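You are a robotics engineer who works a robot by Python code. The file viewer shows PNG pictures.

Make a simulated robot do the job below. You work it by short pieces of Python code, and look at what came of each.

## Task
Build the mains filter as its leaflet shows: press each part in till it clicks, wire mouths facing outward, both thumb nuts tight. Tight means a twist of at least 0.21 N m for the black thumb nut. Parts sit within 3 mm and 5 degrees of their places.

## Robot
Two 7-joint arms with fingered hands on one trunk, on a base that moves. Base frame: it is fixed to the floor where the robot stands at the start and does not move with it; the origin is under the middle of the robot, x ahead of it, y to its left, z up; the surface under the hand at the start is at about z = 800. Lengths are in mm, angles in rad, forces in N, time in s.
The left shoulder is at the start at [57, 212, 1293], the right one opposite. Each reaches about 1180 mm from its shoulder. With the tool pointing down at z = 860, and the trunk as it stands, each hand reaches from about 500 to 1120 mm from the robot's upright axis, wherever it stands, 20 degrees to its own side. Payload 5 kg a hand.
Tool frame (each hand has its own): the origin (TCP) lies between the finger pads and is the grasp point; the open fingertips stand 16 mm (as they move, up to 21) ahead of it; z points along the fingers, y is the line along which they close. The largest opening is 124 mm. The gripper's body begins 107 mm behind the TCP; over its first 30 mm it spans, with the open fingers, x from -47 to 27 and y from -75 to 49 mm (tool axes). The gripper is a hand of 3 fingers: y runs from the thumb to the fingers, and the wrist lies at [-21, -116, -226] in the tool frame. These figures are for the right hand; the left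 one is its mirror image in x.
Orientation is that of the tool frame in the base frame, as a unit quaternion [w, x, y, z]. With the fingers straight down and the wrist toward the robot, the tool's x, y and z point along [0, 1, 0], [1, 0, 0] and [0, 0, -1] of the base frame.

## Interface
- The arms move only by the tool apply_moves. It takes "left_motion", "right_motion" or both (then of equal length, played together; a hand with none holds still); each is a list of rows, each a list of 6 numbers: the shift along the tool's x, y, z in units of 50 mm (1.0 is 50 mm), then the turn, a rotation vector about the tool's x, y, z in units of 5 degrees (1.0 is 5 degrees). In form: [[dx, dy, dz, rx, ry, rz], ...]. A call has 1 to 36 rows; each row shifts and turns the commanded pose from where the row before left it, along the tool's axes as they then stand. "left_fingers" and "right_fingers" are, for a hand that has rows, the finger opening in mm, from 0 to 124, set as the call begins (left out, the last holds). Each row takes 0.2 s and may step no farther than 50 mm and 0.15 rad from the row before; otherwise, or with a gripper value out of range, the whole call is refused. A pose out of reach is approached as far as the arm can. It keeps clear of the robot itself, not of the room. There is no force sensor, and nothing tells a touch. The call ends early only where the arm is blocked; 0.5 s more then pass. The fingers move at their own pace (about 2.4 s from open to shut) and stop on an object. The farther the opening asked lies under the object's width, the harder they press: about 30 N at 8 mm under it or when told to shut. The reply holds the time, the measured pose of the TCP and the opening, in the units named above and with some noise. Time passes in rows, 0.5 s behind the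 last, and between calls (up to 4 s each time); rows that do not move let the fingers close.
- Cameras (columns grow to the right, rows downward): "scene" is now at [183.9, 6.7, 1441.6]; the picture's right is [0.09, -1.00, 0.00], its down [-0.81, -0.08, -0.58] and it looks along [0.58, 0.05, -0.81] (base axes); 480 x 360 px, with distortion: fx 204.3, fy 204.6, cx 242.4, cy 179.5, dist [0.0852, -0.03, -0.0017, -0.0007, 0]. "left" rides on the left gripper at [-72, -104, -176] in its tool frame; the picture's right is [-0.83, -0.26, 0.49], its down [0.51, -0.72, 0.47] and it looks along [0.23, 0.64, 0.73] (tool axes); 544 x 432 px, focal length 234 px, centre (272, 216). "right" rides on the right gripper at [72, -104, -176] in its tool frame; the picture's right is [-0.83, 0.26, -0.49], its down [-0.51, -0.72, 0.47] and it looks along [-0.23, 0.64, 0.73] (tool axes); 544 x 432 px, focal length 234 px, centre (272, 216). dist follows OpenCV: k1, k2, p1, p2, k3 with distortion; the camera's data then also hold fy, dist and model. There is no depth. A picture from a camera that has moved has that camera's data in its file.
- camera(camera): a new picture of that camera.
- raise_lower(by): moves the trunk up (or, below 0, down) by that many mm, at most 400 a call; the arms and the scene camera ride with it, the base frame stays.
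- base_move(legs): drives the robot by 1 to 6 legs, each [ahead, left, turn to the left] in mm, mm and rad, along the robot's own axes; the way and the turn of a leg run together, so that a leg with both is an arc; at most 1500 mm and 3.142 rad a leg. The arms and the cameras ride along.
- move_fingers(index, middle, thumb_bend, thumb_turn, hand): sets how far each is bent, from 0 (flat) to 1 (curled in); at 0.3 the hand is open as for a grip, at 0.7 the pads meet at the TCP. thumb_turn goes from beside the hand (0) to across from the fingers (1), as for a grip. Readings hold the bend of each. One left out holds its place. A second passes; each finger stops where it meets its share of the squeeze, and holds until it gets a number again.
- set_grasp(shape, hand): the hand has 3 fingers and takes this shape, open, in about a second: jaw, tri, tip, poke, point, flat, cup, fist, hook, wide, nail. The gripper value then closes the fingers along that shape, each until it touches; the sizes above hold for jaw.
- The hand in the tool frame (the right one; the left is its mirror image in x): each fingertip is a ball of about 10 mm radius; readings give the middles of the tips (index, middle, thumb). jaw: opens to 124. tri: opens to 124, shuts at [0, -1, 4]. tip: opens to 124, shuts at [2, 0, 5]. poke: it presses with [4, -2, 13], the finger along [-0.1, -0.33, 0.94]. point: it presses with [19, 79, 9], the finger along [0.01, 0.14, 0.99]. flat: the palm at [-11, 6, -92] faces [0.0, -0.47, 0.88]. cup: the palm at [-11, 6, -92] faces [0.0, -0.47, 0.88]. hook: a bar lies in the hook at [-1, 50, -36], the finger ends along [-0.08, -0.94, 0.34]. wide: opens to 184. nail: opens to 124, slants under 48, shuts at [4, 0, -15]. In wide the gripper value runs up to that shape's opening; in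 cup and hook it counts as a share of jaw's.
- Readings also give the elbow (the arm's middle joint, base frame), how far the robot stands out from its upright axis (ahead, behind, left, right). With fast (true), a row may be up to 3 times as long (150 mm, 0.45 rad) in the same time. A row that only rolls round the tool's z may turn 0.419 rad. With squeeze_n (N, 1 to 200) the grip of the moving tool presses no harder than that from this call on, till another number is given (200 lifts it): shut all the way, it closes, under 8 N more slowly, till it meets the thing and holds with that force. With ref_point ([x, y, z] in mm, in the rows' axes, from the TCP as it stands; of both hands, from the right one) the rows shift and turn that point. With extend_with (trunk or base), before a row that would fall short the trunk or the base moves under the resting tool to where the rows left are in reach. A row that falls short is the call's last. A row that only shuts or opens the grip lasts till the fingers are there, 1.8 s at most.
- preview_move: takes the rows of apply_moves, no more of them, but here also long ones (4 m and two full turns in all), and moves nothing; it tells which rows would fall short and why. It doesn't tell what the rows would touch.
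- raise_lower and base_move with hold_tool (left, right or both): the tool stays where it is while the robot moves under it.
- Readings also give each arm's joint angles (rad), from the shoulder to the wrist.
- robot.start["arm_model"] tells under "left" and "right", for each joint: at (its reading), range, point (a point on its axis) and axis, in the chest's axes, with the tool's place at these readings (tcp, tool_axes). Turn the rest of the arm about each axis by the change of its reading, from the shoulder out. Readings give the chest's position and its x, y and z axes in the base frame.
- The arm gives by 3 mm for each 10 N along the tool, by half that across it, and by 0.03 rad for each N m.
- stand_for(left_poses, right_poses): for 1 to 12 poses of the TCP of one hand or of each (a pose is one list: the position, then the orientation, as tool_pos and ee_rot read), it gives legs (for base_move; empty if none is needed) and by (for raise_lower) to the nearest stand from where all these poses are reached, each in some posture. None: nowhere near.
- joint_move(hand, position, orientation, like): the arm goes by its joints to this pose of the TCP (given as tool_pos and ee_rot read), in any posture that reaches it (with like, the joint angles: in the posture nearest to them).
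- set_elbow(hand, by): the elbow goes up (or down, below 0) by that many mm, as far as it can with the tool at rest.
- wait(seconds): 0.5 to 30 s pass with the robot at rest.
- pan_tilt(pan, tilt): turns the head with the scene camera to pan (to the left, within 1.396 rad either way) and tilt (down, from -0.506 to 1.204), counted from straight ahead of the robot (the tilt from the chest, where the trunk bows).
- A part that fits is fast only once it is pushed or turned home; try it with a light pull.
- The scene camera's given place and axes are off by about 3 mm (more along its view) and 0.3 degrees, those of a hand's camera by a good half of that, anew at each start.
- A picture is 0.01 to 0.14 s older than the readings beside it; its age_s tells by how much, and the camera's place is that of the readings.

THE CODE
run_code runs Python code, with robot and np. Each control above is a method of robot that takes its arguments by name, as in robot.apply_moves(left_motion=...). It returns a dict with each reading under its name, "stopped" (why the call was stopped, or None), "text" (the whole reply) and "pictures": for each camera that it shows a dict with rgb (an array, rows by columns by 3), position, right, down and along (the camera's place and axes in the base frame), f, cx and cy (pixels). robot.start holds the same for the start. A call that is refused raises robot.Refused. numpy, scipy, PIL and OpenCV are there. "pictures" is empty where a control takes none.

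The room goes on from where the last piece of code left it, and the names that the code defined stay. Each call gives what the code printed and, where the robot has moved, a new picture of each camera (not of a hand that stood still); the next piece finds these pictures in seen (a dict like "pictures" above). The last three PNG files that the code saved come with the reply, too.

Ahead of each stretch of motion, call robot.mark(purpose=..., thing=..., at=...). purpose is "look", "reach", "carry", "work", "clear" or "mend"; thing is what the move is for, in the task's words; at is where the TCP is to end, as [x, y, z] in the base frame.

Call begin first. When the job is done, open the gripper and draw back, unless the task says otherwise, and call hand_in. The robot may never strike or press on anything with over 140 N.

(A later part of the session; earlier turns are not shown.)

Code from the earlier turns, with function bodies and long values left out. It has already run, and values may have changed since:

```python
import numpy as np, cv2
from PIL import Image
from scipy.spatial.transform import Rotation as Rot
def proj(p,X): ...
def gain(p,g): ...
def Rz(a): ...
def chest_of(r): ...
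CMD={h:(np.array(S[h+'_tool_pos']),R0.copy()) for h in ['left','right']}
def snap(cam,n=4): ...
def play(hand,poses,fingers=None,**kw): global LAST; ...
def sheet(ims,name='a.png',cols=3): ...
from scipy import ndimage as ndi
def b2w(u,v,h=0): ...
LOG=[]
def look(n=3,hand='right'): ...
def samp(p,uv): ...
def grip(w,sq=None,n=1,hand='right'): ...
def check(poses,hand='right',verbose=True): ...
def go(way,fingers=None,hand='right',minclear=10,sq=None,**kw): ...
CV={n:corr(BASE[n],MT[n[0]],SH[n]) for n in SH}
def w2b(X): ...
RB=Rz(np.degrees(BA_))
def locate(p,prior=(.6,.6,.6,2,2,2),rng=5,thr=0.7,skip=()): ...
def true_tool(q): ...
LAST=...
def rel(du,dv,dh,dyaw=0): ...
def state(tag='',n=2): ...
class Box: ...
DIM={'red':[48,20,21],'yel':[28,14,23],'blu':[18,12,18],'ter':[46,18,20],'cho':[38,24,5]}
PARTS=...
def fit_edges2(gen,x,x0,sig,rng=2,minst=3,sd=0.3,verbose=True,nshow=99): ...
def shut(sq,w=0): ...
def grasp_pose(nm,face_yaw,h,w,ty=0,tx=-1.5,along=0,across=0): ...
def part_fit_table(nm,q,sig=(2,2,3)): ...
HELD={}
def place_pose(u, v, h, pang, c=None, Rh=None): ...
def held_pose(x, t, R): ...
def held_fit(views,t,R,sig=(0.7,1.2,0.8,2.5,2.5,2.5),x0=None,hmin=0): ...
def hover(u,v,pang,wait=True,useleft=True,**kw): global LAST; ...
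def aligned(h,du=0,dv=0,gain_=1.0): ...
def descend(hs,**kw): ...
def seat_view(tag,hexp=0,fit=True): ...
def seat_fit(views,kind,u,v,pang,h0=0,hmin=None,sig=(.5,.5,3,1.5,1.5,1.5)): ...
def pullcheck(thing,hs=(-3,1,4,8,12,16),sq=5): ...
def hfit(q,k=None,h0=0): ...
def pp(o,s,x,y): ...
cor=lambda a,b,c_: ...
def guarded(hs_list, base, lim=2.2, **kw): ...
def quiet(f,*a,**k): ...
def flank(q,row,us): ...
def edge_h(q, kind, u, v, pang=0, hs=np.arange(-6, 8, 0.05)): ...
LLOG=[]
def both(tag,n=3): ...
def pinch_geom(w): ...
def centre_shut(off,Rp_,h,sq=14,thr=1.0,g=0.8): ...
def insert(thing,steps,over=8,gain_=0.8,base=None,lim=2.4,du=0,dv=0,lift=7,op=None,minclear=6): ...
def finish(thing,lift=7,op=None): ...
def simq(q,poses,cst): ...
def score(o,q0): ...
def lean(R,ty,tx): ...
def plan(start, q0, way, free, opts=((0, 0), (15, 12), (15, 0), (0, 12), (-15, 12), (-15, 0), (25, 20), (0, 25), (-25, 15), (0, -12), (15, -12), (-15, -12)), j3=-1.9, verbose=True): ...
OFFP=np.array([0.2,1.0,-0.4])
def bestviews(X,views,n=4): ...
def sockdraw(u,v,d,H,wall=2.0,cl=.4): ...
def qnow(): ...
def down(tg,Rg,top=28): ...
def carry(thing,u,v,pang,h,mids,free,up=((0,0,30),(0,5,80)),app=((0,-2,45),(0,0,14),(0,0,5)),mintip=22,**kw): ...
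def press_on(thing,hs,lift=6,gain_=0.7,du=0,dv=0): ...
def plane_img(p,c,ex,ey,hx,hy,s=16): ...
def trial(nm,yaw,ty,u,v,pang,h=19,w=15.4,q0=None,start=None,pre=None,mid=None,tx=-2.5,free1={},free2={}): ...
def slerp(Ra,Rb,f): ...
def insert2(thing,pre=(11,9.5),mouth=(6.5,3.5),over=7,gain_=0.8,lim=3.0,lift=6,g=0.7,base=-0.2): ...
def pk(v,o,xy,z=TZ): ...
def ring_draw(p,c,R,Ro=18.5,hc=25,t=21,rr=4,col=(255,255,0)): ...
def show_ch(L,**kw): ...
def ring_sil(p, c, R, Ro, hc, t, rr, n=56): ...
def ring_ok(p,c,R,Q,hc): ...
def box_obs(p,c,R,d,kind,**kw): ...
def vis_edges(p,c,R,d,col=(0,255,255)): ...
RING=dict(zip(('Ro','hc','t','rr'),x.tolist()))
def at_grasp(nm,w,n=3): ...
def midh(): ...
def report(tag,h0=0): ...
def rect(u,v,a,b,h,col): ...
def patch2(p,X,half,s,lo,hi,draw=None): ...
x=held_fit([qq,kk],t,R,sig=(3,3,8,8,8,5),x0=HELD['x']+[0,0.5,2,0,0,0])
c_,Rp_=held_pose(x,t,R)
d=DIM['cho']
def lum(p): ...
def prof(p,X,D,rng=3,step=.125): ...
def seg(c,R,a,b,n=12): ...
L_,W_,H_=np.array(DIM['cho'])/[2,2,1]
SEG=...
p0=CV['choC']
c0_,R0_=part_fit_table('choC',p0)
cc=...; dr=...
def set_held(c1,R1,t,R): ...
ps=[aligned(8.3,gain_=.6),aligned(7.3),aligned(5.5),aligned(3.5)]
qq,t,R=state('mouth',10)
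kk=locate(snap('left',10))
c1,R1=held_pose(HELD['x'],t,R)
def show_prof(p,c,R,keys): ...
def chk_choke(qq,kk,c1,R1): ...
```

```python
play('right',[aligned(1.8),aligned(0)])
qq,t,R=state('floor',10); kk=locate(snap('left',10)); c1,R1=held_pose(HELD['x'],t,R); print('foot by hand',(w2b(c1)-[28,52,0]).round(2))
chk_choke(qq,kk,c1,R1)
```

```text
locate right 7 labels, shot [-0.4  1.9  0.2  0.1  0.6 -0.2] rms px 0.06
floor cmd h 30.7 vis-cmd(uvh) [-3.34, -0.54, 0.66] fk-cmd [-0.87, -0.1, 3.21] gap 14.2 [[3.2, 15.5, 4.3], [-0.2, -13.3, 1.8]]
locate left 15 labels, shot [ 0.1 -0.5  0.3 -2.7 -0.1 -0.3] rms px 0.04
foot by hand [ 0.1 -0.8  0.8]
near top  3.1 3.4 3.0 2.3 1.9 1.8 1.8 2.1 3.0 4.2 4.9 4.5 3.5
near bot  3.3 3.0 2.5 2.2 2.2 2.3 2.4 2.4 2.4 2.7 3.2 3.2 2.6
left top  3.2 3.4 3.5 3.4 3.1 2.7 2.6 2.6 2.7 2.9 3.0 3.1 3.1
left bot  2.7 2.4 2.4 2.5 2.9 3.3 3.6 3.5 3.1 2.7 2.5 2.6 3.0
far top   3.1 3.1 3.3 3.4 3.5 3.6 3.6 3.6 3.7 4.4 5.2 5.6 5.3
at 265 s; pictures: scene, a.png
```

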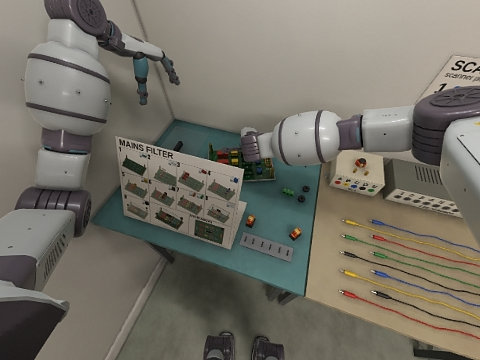

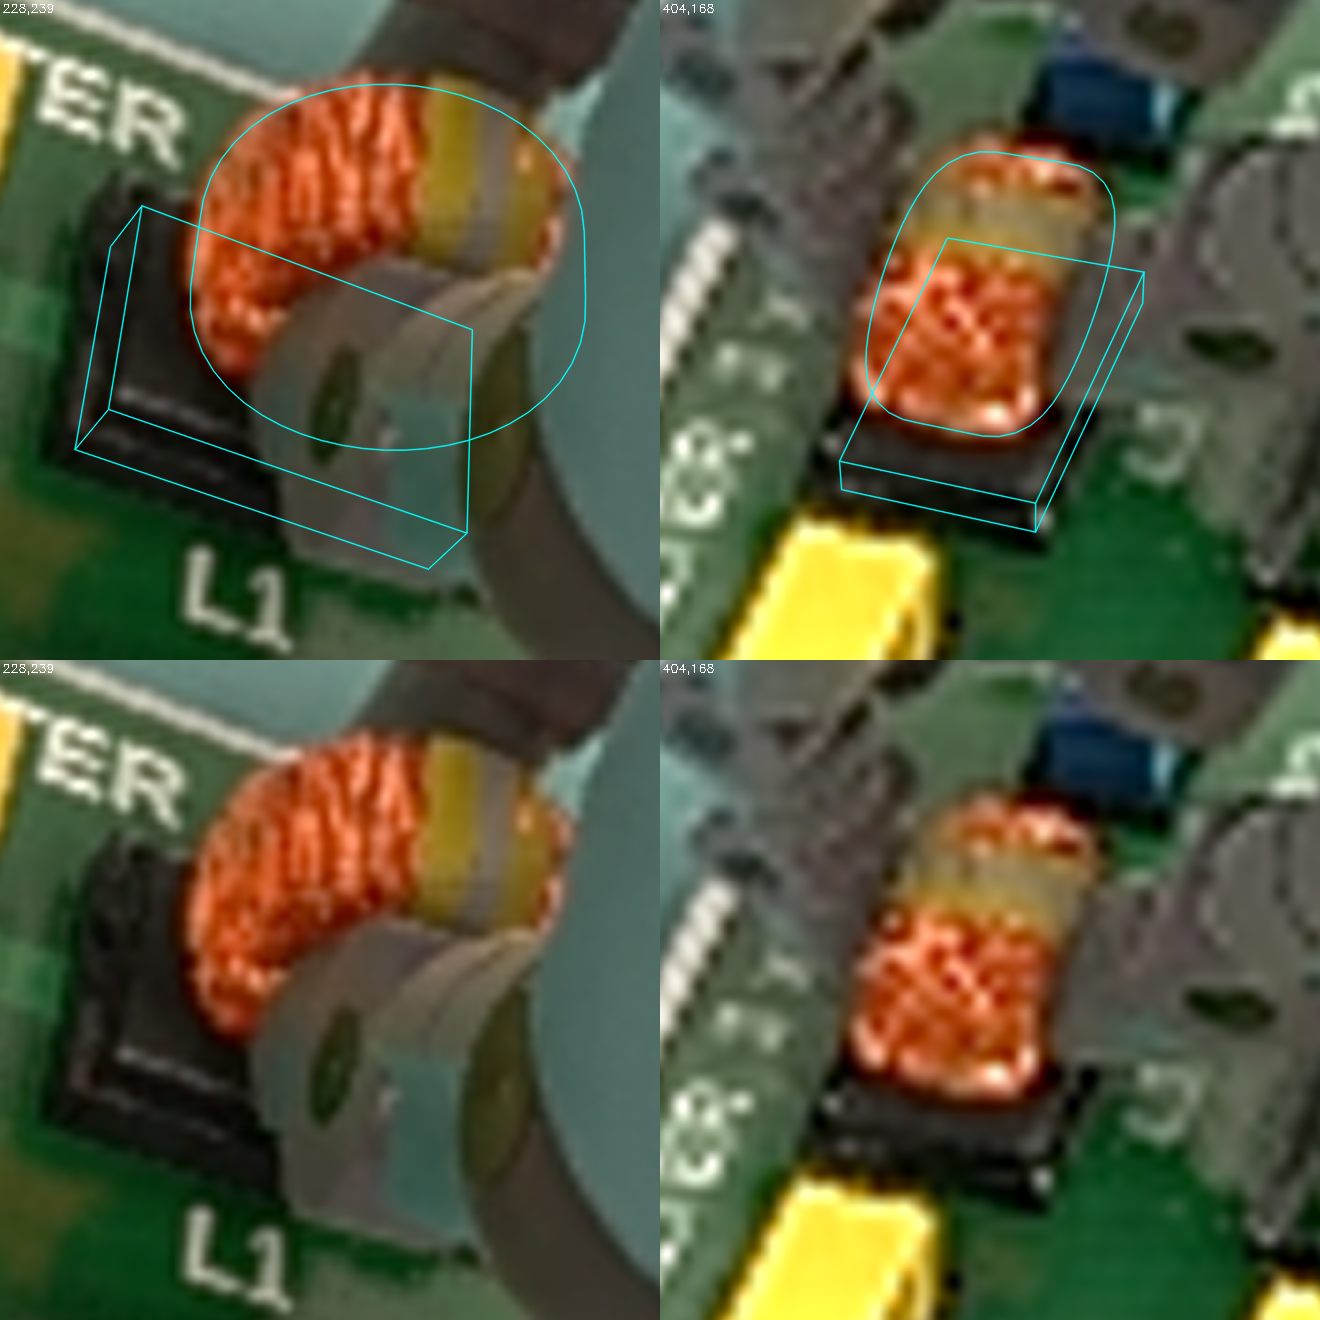

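```python
play('right',[aligned(-2.5,dv=.4),aligned(-5.5,dv=.5),aligned(-8,dv=.5)])
qq,t,R=state('pressed',10); kk=locate(snap('left',10)); LLOG.append(('pressed',qq,kk)); c1,R1=held_pose(HELD['x'],t,R); print('foot by hand',(w2b(c1)-[28,52,0]).round(2))
chk_choke(qq,kk,b2w(28,52,0),RB)
```

```text
locate right 7 labels, shot [-1.1  2.3  3.1  0.3  0.9 -0.1] rms px 0.07
pressed cmd h 22.7 vis-cmd(uvh) [-3.76, -0.89, 6.87] fk-cmd [-2.57, -1.26, 6.9] gap 14.5 [[3.6, 17.2, 5.0], [0.1, -12.2, 1.2]]
locate left 14 labels, shot [-0.2 -1.  -0.1 -1.4  0.7  0.9] rms px 0.05
foot by hand [-0.4 -0.7 -1. ]
near top  3.6 3.4 2.7 1.9 1.5 1.4 1.7 2.6 4.0 4.9 4.5 3.6 3.0
near bot  3.4 3.2 2.8 2.6 2.7 2.7 2.7 2.8 2.9 3.2 3.4 3.0 2.2
left top  3.3 3.4 3.5 3.5 3.2 2.8 2.6 2.6 2.8 2.9 3.0 3.1 2.9
left bot  2.5 2.0 1.9 2.4 3.1 3.5 3.6 3.2 2.6 2.3 2.3 2.4 3.1
far top   3.5 3.5 3.5 3.5 3.5 3.6 3.7 4.0 4.1 4.1 4.3 4.9 5.2
at 266 s; pictures: scene, a.png
```

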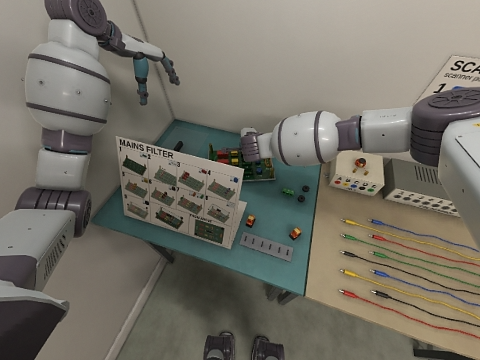

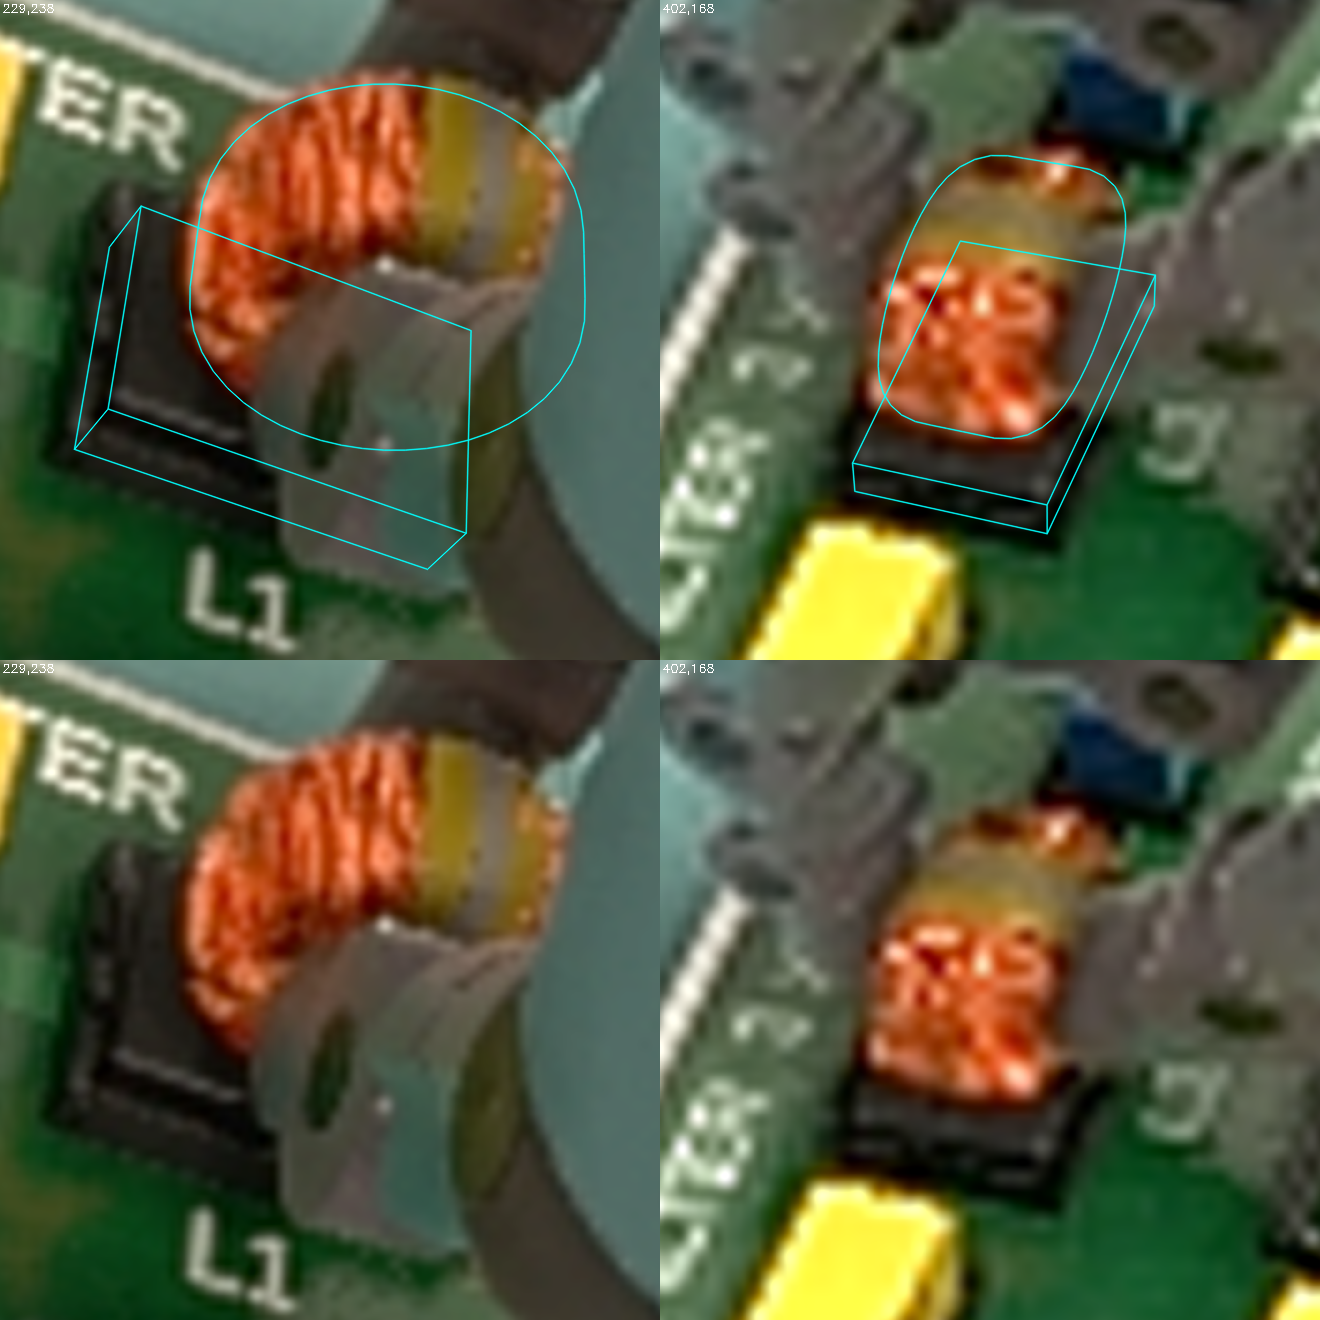

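```python
def ridge(p,u,v,h=0):
    ts,I,uv,nr=prof(p,*seg(b2w(u,v,h),RB,*SEG['near top']),rng=7,step=.1); m=(ts>-1.5)
    i=np.argmax(np.where(m,I-ndi.uniform_filter1d(I,25),-9)); return round(float(ts[i]-0.45),2)
def ring_shift(p,u,v,h=0):
    c=b2w(u,v,h); x=np.zeros(2)
    for rg in (4,2.5,1.5):
        p2=dict(p); samp(p,np.zeros((1,1,2))); p2=dict(p); p2['cx']=p['cx']+x[0]; p2['cy']=p['cy']+x[1]
        Q,T=ring_sil(p2,c,RB,**RING); ok=ring_ok(p2,c,RB,Q,RING['hc'])
        def gen(y):
            p3=dict(p); p3['cx']=p['cx']+y[0]; p3['cy']=p['cy']+y[1]; return [(p3,c+Q[ok]@RB.T,T[ok]@RB.T,None)]
        x=fit_edges2(gen,x,np.zeros(2),[5,5],rng=rg,verbose=False)
    return x.round(2).tolist()
def finish_choke(thing,lift=5):
    u,v=HELD['uv']; q0=LLOG[-1][1]; k0=LLOG[-1][2]
    lag=(true_tool(q0)[0]-CMD['right'][0])[2]+1.2
    play('right',[rel(0,0,(lag-1.5)*.55),rel(0,0,lag-1.5)]); grip(0,1.2); q1,k1,t,R=both('eased',8); z0=t[2]
    robot.mark(purpose='work',thing='light pull on the '+thing,at=rel(0,0,lift)[0].tolist())
    play('right',[rel(0,0,lift*.3),rel(0,0,lift*.65),rel(0,0,lift)]); q2,k2,t,R=both('light pull',8); print('hand rose %.1f'%(t[2]-z0))
    for n,a,b in (('pressed',q0,k0),('eased',q1,k1),('pull',q2,k2)): print(n,'ridge px',ridge(a,u,v),'ring px right',ring_shift(a,u,v),'left',ring_shift(b,u,v))
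    c1=b2w(u,v,0); cc=c1+[0,0,14]
    sheet([patch2(a,cc,32,7,0,130,vis_edges(a,c1,RB,DIM['cho'])) for a in (q0,q1,q2)]+[patch2(a,cc,16,14,0,130,vis_edges(a,c1,RB,DIM['cho'])) for a in (k0,k1,k2)],cols=3)
finish_choke('choke in L1')
```

```text
locate right 7 labels, shot [-1.5  2.3 -0.1  0.1  1.  -0.6] rms px 0.08
eased cmd h 29.3 vis-cmd(uvh) [-3.59, 0.03, 1.26] fk-cmd [-2.32, 1.86, 2.9] gap 16.4 [[3.6, 17.2, 5.0], [-0.1, -14.0, 2.4]]
locate right 8 labels, shot [ 0.   1.8 -0.9  0.5  0.1 -0.7] rms px 0.1
light pull cmd h 34.3 vis-cmd(uvh) [-2.97, 0.39, -0.39] fk-cmd [-0.97, -0.15, -0.19] gap 14.1 [[2.1, 17.7, 5.2], [-0.2, -16.7, 3.4]]
hand rose 3.3
pressed ridge px 1.05 ring px right [-0.04, -1.03] left [-0.42, -0.33]
eased ridge px 1.15 ring px right [0.11, -1.02] left [-0.65, -0.22]
pull ridge px 1.25 ring px right [-0.28, -0.81] left [-0.54, -0.32]
at 268 s; pictures: scene, right, a.png
```

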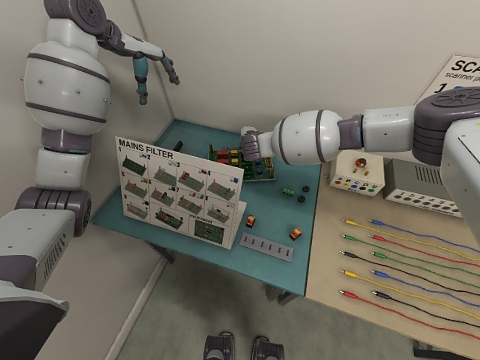

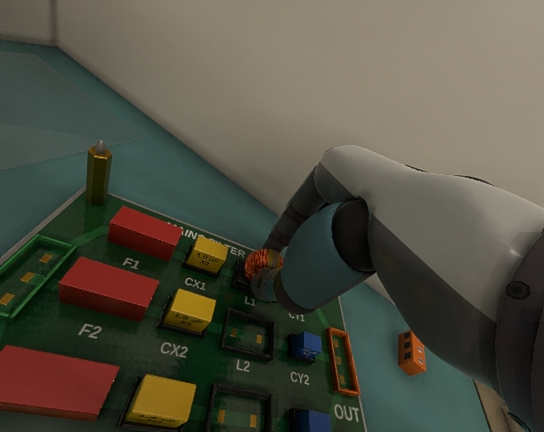

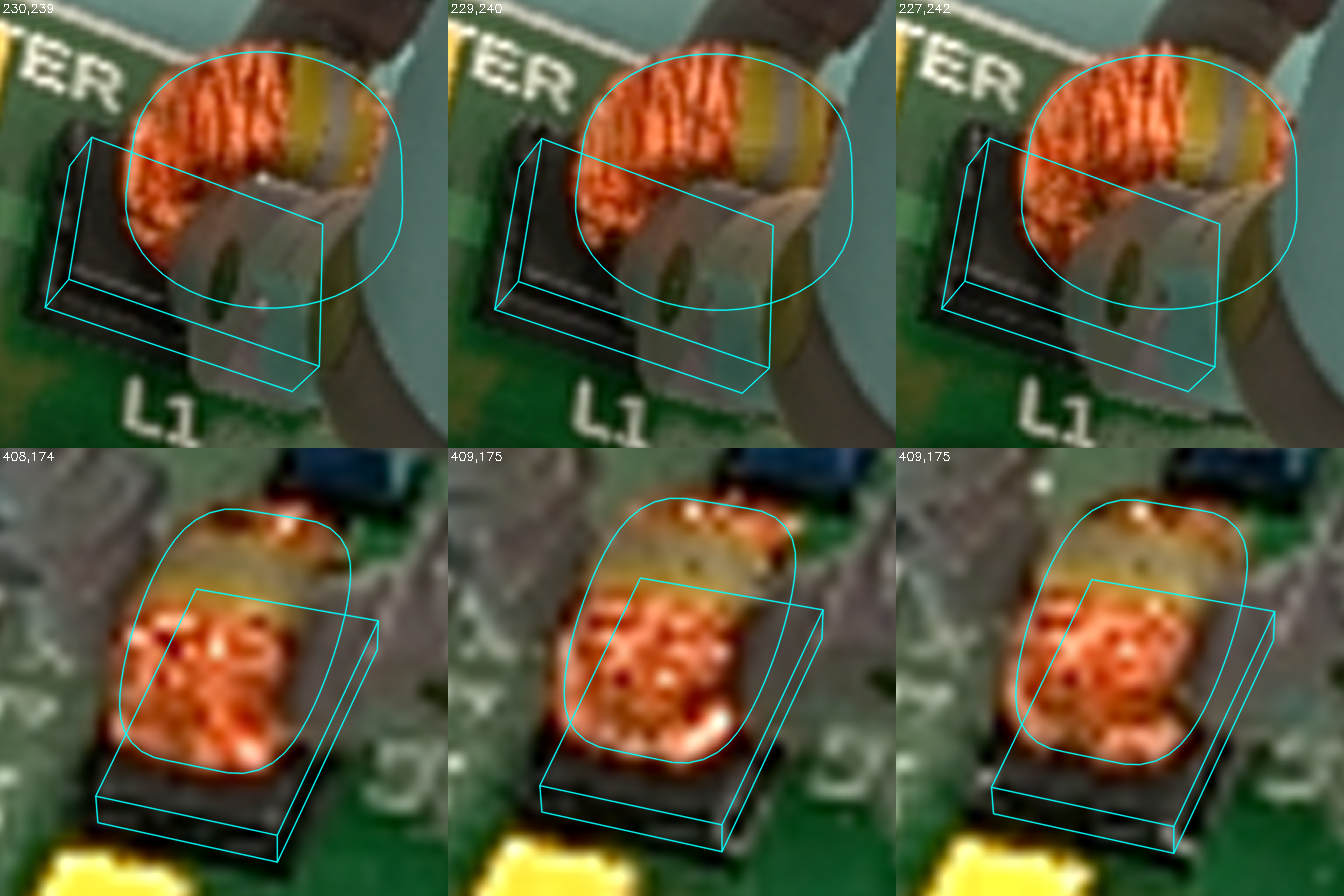

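```python
PARTS['choC'][0]='done'
c,Rg0=CMD['right']; cst=chest_of(LAST)
def pre_B(tg,Rg): return [(c+[0,0,6],Rg0),(c+[0,0,22],Rg0),(c+[0,-6,72],Rg0),(np.array([810,-140,930.]),slerp(Rg0,Rg,.45)),(tg+[70,5,75],slerp(Rg0,Rg,.85))]
for ty in (0,8,15):
    trial('choB',55.3,ty,28,0,0,h=28.5,w=15,tx=-9.5,q0=qnow(),start=CMD['right'],pre=pre_B,mid=lambda tg,Rg,T:[(np.array([720,-190,930.]),slerp(Rg,T[1],.3)),(np.array([820,-90,935.]),slerp(Rg,T[1],.75))],free1={3:1,4:.6},free2={2:1,3:1})
tg,Rg,P=grasp_pose('choB',55.3,28.5,15,8,-9.5); tg=tg-OFFP
w,q_=plan(CMD['right'],qnow(),pre_B(tg,Rg)+down(tg,Rg,top=42),{3:1,4:.6})
```

```text
choB yaw 55.3 ty 0 | reach 15 [50.3  0.1  0.1  0.7] end clear 78 [ 1.5  1.1 -2.3  2.3 -0.2 -0.7  1.5] | carry 14 [29.7  0.1  0.1  0.7] end clear 32 [ 1.6  0.4 -2.   1.7  0.4 -1.1  1.8] True
choB yaw 55.3 ty 8 | reach 15 [55.9  0.2  0.1  0.5] end clear 73 [ 1.5  1.2 -2.2  2.3 -0.2 -0.5  1.5] | carry 14 [44.8  0.1  0.1  0.5] end clear 47 [ 1.6  0.4 -2.   1.7  0.3 -0.9  1.9] True
choB yaw 55.3 ty 15 | reach 15 [61.2  0.2  0.1  0.3] end clear 64 [ 1.5  1.2 -2.2  2.2 -0.1 -0.3  1.5] | carry 14 [64.1  0.2  0.2  0.3] end clear 68 [ 1.5  0.5 -2.   1.7  0.3 -0.8  1.9] True
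lean (0, 0) clear 56 margin 0.17 maxstep 0.10 min|j6| 0.49 [1.51, 1.16, -2.21, 2.27, -0.16, -0.49, 1.52] ok True
at 268 s; pictures: none, as the robot has not moved
```

```python
robot.mark(purpose='clear',thing='choke in L1',at=CMD['right'][0].tolist())
grip(29,12)
robot.mark(purpose='reach',thing='second choke',at=tg.tolist())
r=go(w)
off,Rp_=at_grasp('choB',15)
```

```text
clear min 56 at row 4/15 sphere 13; joint margin 0.18; end q [1.51, 1.15, -2.21, 2.27, -0.16, -0.49, 1.52] elbow [ 512. -771. 1281.]
t=273.2 stopped=None
 right pos [590.9, -255.4, 834.6] gap 27.2 shape tip tips [[0.7, 24.8, 5.7], [-12.5, -5.6, -56.9], [0.4, -26.1, 3.7]]
   q [1.426, 1.176, -2.11, 2.272, -0.084, -0.483, 1.422] elbow [500.4, -778.7, 1270.1]
   err ([0.15, 1.43, 2.15], [-0.22, 0.23, 0.07]) clear 74 chest [158.5, -193.8, 1363.6]
locate right 3 labels, shot [-0.1  0.2  0.1 -0.  -0.2  0.5] rms px 0.06
fit [589.05, -255.26, -35.16] 
   sd [0.1, 0.1, 0.56] n 53 med px 0.15
pinch middle in the part frame [-0.2  0.4 29.5] true-cmd [-0.   0.9  0.6] tips 50.9
at 273 s; pictures: scene, right, a.png
```

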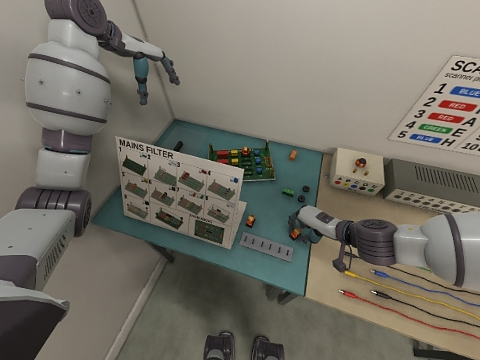

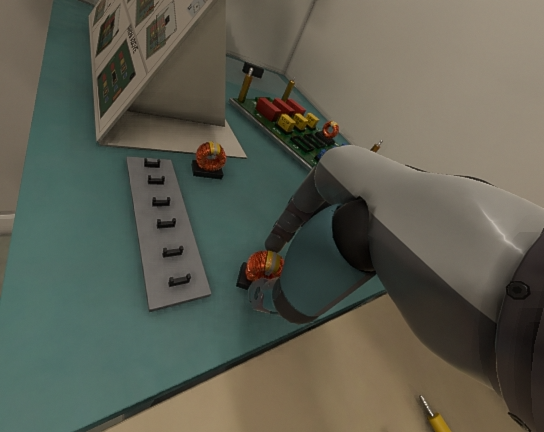

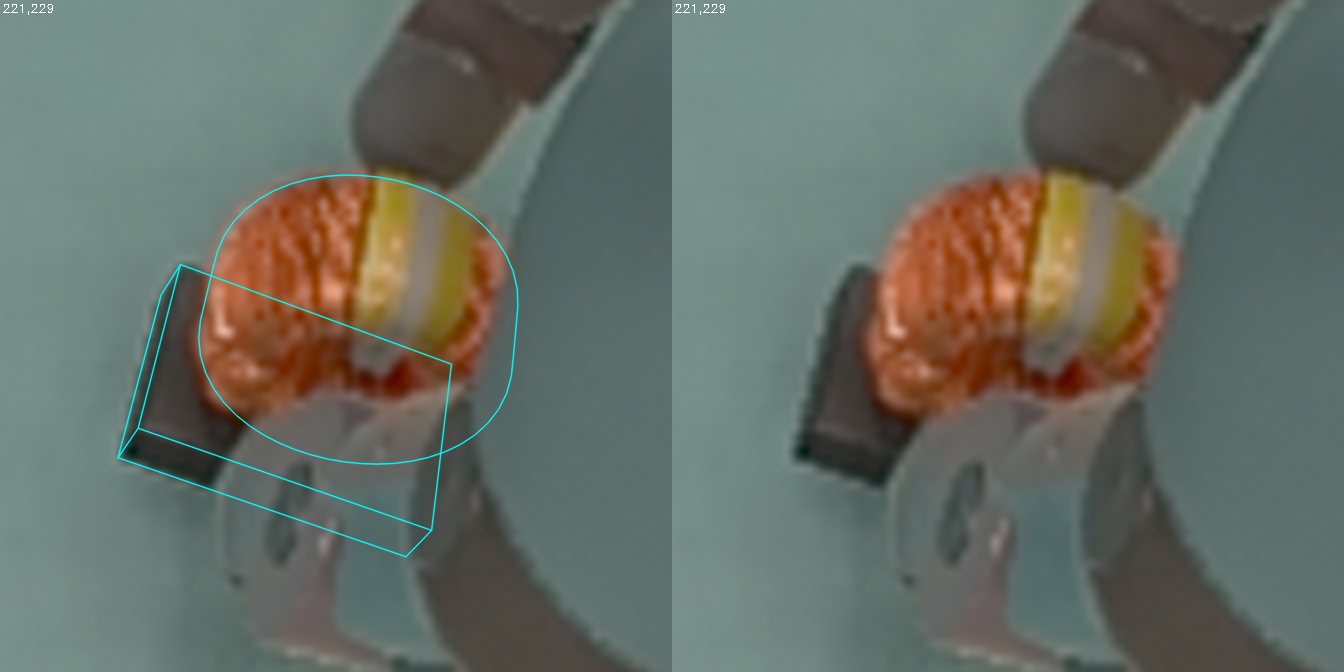

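```python
CV['choB']=HELD['q']
r=centre_shut(off,Rp_,28.5,sq=14,thr=1.3)
q=locate(look(6),rng=6); t,R=true_tool(q)
x=held_fit([q],t,R,sig=(1,1.2,1.5,4,3,2)); c1,R1=held_pose(x,t,R); print(c1,np.degrees(Rot.from_matrix(Rz(-35.16).T@R1).as_rotvec()))
show_prof(q,c1,R1,SEG); cc=c1+[0,0,18]
sheet([patch2(q,cc,33,10,0,170,vis_edges(q,c1,R1,DIM['cho'])),patch2(q,cc,33,10,0,170,vis_edges(q,*held_pose(np.zeros(6),t,R),DIM['cho']))],cols=2)
```

```text
shut [31.  30.8] gap 10.9 [[3.3, 13.1, 5.5], [0.4, -17.5, 3.6]] t 275.0
few labels ['L3']
fit [-0.74, -0.17, 1.98, 1.06, 0.93, 2.38] 
   sd [0.3, 0.95, 1.17, 0.87, 0.5, 0.79] n 45 med px 0.25
[ 588.4 -254.5  801.5] [1.1 0.9 2.4]
near top  3.7 3.8 3.9 4.0 4.0 4.3 4.8 5.1 5.0 4.7 4.5 4.4 4.4
near bot  7.1 7.0 7.0 7.0 7.1 6.7 5.6 4.4 3.8 3.8 4.1 4.3 4.4
left top  5.2 5.3 5.4 5.5 5.3 5.0 4.9 5.1 5.6 6.6 7.9 8.8 8.9
left bot  5.2 4.9 4.6 4.6 5.0 5.8 7.1 8.4 8.9 8.7 8.6 8.6 8.6
far top   5.7 5.8 5.8 5.7 5.6 5.6 6.3 7.8 9.0 9.3 9.0 9.0 9.0
at 275 s; pictures: scene, right, a.png
```

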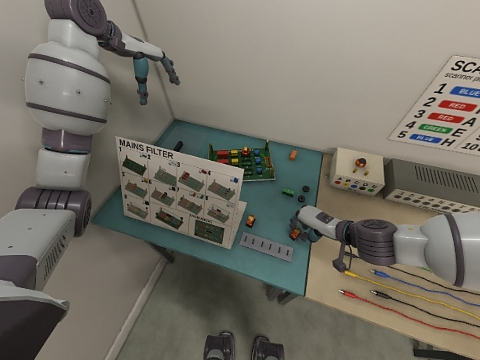

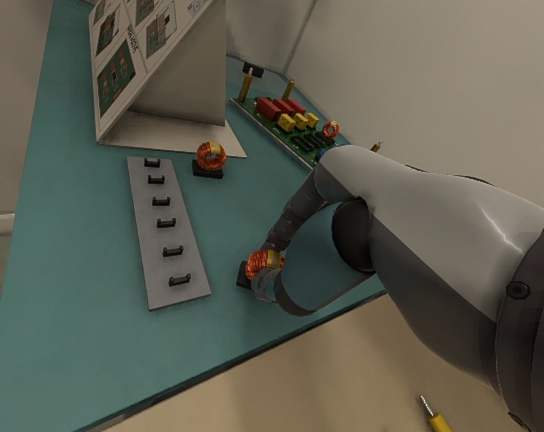

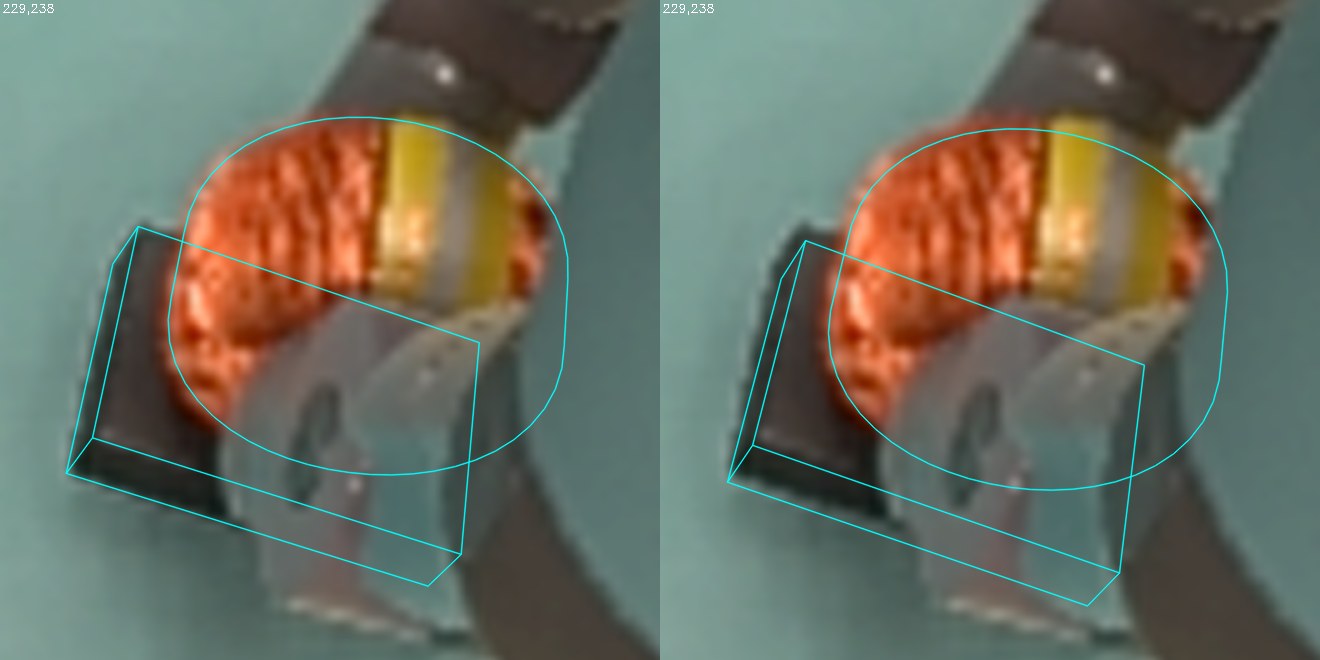

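```python
HELD.update(c=R.T@(c1-t),R=R.T@R1)
T=place_pose(28,0,11,0); Rg=CMD['right'][1]
q,k=carry('second choke',28,0,0,11,[(np.array([720,-200,930.]),slerp(Rg,T[1],.3)),(np.array([820,-95,938.]),slerp(Rg,T[1],.78))],{2:1,3:1},up=((0,0,25),(12,3,75)),app=((-3,-12,60),(0,0,24),(0,0,6)),mintip=26)
```

```text
lean (0, 0) clear 43 margin 0.15 maxstep 0.13 min|j6| 0.48 [1.53, 0.46, -1.91, 1.7, 0.38, -1.01, 1.78] ok True
clear min 43 at row 12/14 sphere 8; joint margin 0.15; end q [1.53, 0.46, -1.91, 1.7, 0.38, -1.01, 1.78] elbow [ 678. -484. 1242.]
t=279.0 stopped=None
 right pos [854.4, 5.0, 860.1] gap 9.9 shape tip tips [[2.6, 13.6, 4.9], [-12.5, -2.9, -70.7], [1.2, -14.8, 2.2]]
   q [1.536, 0.45, -1.908, 1.693, 0.387, -1.014, 1.778] elbow [677.7, -480.4, 1241.7]
   err ([4.37, 4.89, 3.83], [-0.0, 0.08, -0.21]) clear 46 chest [158.2, -193.9, 1363.7]
locate right 12 labels, shot [ 1.4  3.1  1.7  1.6  0.8 -1.3] rms px 0.09
 cmd h 43.3 vis-cmd(uvh) [-3.81, 4.08, 2.73] fk-cmd [-2.23, 4.49, 3.29] gap 9.9 [[2.6, 13.6, 4.9], [1.2, -14.8, 2.2]]
locate left 14 labels, shot [-0.3  0.1 -0.   0.1  1.  -0.2] rms px 0.05
fit [-0.14, 0.18, 1.33, 1.36, 0.48, -1.05] 
   sd [0.13, 0.14, 0.21, 0.4, 0.42, 0.52] n 122 med px 0.2
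foot [-2.28, 4.19, 15.97] tilt u,v,yaw [1.44, 0.65, -1.23]
at 279 s; pictures: scene, right, a.png
```

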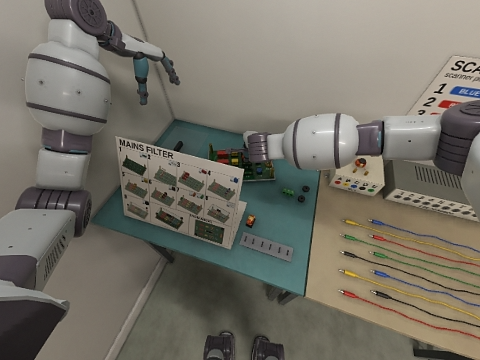

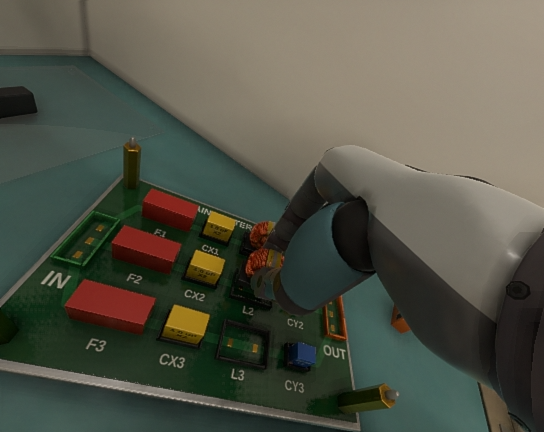

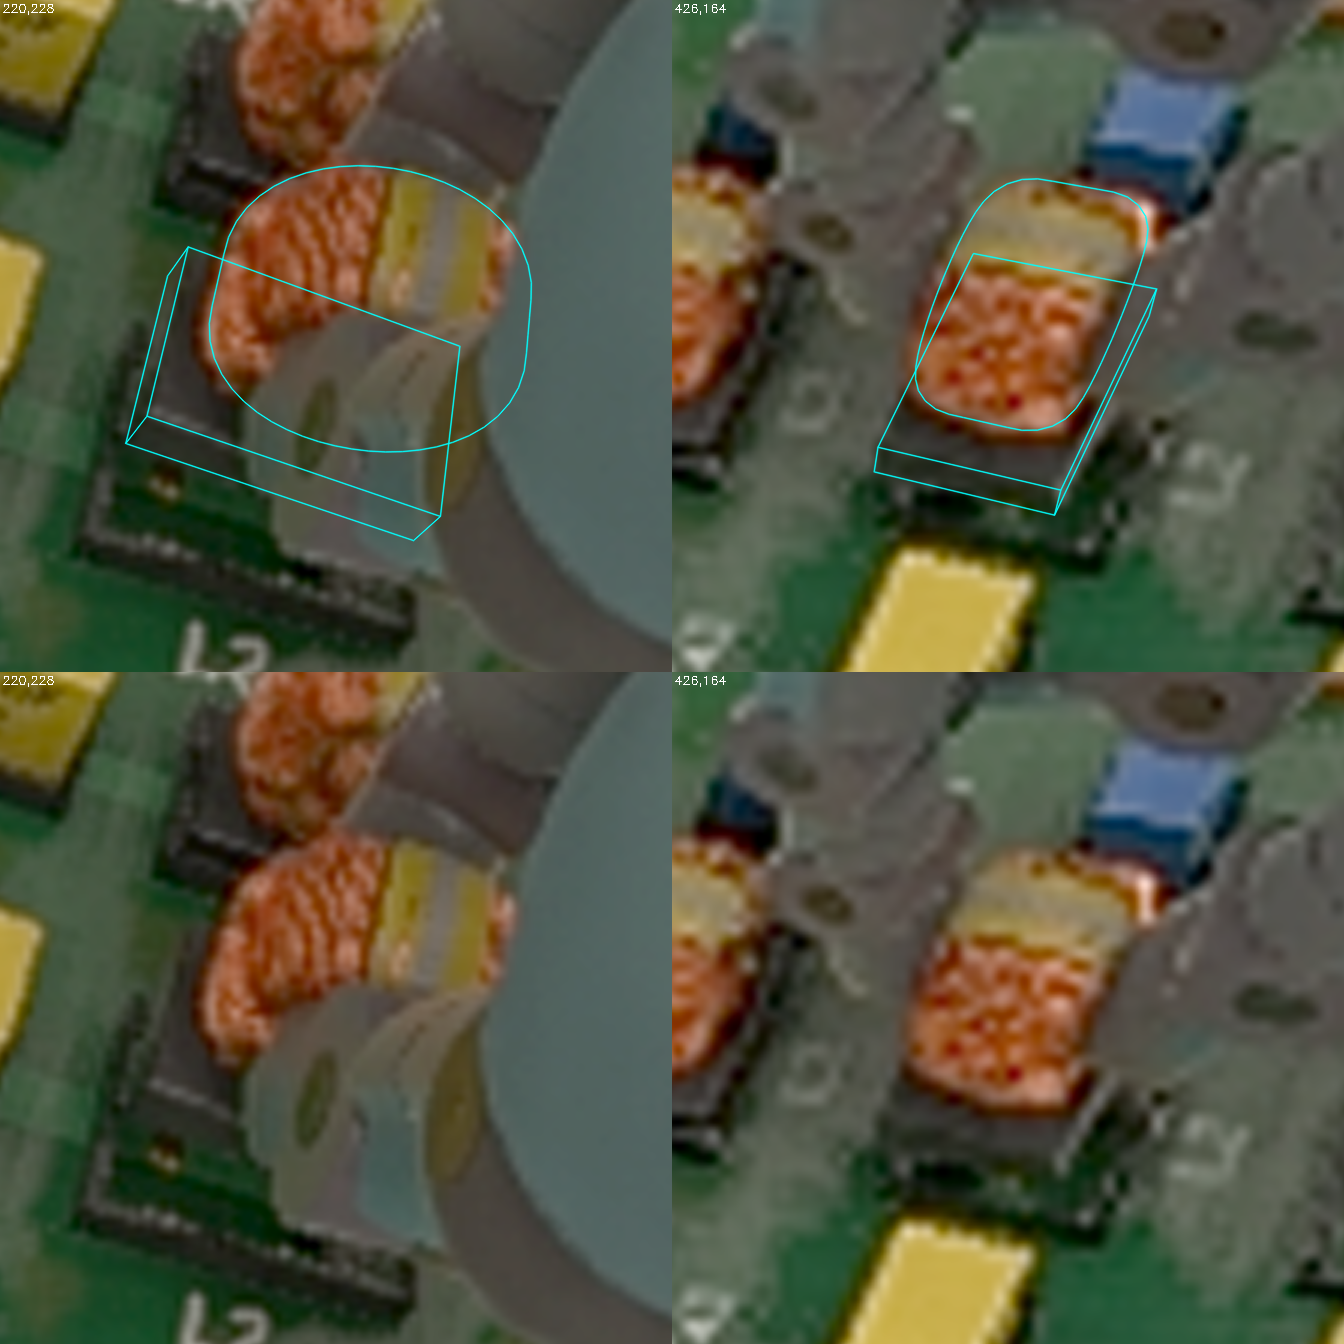

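```python
print(LAST['text'][:1500])
Image.fromarray(gain(k,.7)['rgb'].astype(np.uint8)).resize((1088,864),Image.BICUBIC).save('a.png')
show_prof(q,HELD['cw'],HELD['Rw'],SEG)
```

```text
clock: 279.5
left_tool_pos: [815.2, 298.1, 1121.8]
left_ee_rot: [-0.001, 0.793, 0.609, 0.001]
left_finger_gap: 123.7
left_shape: jaw
left_bend: [0.3, 0.3, 0.3, 0.97]
left_fingertips: [[-8.9, 70.6, 4.1], [15.4, 71.5, 4.5], [0.1, -72.0, 1.9]]
left_joint angles: [0.904, 0.55, -0.093, 1.688, 0.838, -1.686, -0.208]
left_elbow: [366.1, 318.8, 1070.9]
right_tool_pos: [854.4, 5.1, 860.0]
right_ee_rot: [-0.003, 0.611, 0.786, 0.097]
right_finger_gap: 9.9
right_shape: tip
right_bend: [0.66, 1.0, 0.66, 1.0]
right_fingertips: [[2.6, 13.6, 4.9], [-12.5, -2.9, -70.7], [1.2, -14.8, 2.2]]
right_joint angles: [1.536, 0.449, -1.908, 1.693, 0.386, -1.014, 1.778]
right_elbow: [677.7, -480.4, 1241.7]
trunk travel left (down, up): [-542.0, 21.0]
robot x, y, heading: [154.8, -193.9, 0.21]
stands out: [847.0, 260.0, 542.0, 475.0]
chest position: [158.3, -193.9, 1363.6]
chest axes: [[0.9578, 0.2034, -0.203], [-0.2077, 0.9782, 0.0], [0.1986, 0.0422, 0.9792]]
head pan, tilt: [0.093, 0.949]
near top  3.2 3.2 3.1 3.0 3.1 3.6 4.4 4.9 4.7 3.9 3.4 3.3 3.3
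near bot  3.4 2.9 2.7 2.7 2.9 3.1 3.2 3.3 3.3 3.3 3.3 3.3 3.4
left top  3.3 3.4 3.6 3.6 3.6 3.5 3.8 4.2 4.4 4.3 4.2 4.0 3.8
left bot  3.9 3.8 3.6 3.6 3.9 4.0 3.9 3.9 3.7 3.3 3.0 3.2 3.5
far top   3.5 3.6 3.6 3.7 3.8 3.9 3.9 3.7 3.3 3.1 3.1 3.4 3.5
at 279 s; pictures: a.png
```

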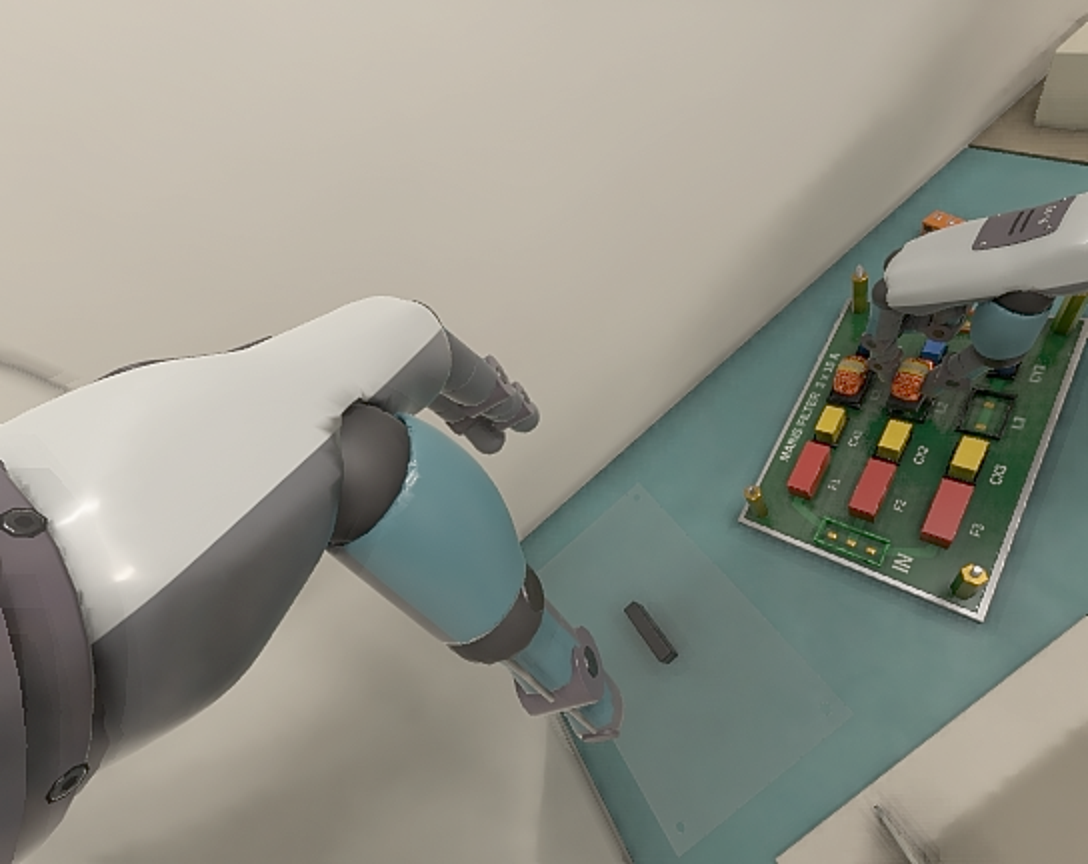

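```python
HELD['cmd']=CMD['right']
ps=[aligned(13,gain_=.6,dv=.8),aligned(10,gain_=.7,dv=.8)]; check(ps); play('right',ps)
q,k=hover(28,0,0,wait=False,x0=HELD['x']); show_prof(q,HELD['cw'],HELD['Rw'],SEG)
```

```text
clear min 45 at row 0/2 sphere 8; joint margin 0.65; end q [1.53, 0.46, -1.92, 1.7, 0.39, -1.0, 1.76] elbow [ 678. -484. 1241.]
locate right 11 labels, shot [ 1.   2.   0.7  2.6 -0.  -1.8] rms px 0.11
 cmd h 37.3 vis-cmd(uvh) [-2.61, 2.14, 1.82] fk-cmd [-0.7, 0.85, 1.9] gap 9.9 [[2.6, 13.6, 4.9], [1.2, -14.8, 2.2]]
locate left 14 labels, shot [-0.3  0.1 -0.  -0.2  0.8 -0.2] rms px 0.05
fit [0.13, 1.06, 0.54, 4.02, 0.07, 1.17] 
   sd [0.12, 0.12, 0.21, 0.34, 0.43, 0.43] n 134 med px 0.28
foot [1.59, 1.06, 8.3] tilt u,v,yaw [3.24, -0.11, 1.82]
near top  3.2 3.2 3.1 3.2 3.4 4.0 4.6 4.7 4.1 3.6 3.4 3.4 3.5
near bot  2.8 2.2 2.1 2.5 3.1 3.4 3.5 3.5 3.4 3.4 3.5 3.7 4.1
left top  3.3 3.4 3.5 3.6 3.7 3.8 4.0 4.3 4.3 4.0 3.5 3.1 3.1
left bot  3.8 3.9 3.8 3.7 3.8 3.9 3.8 3.5 3.2 3.1 3.1 3.2 3.3
far top   3.8 3.8 3.8 3.9 4.1 4.1 4.0 3.8 3.6 3.5 3.5 3.7 3.8
at 281 s; pictures: scene, right, a.png
```

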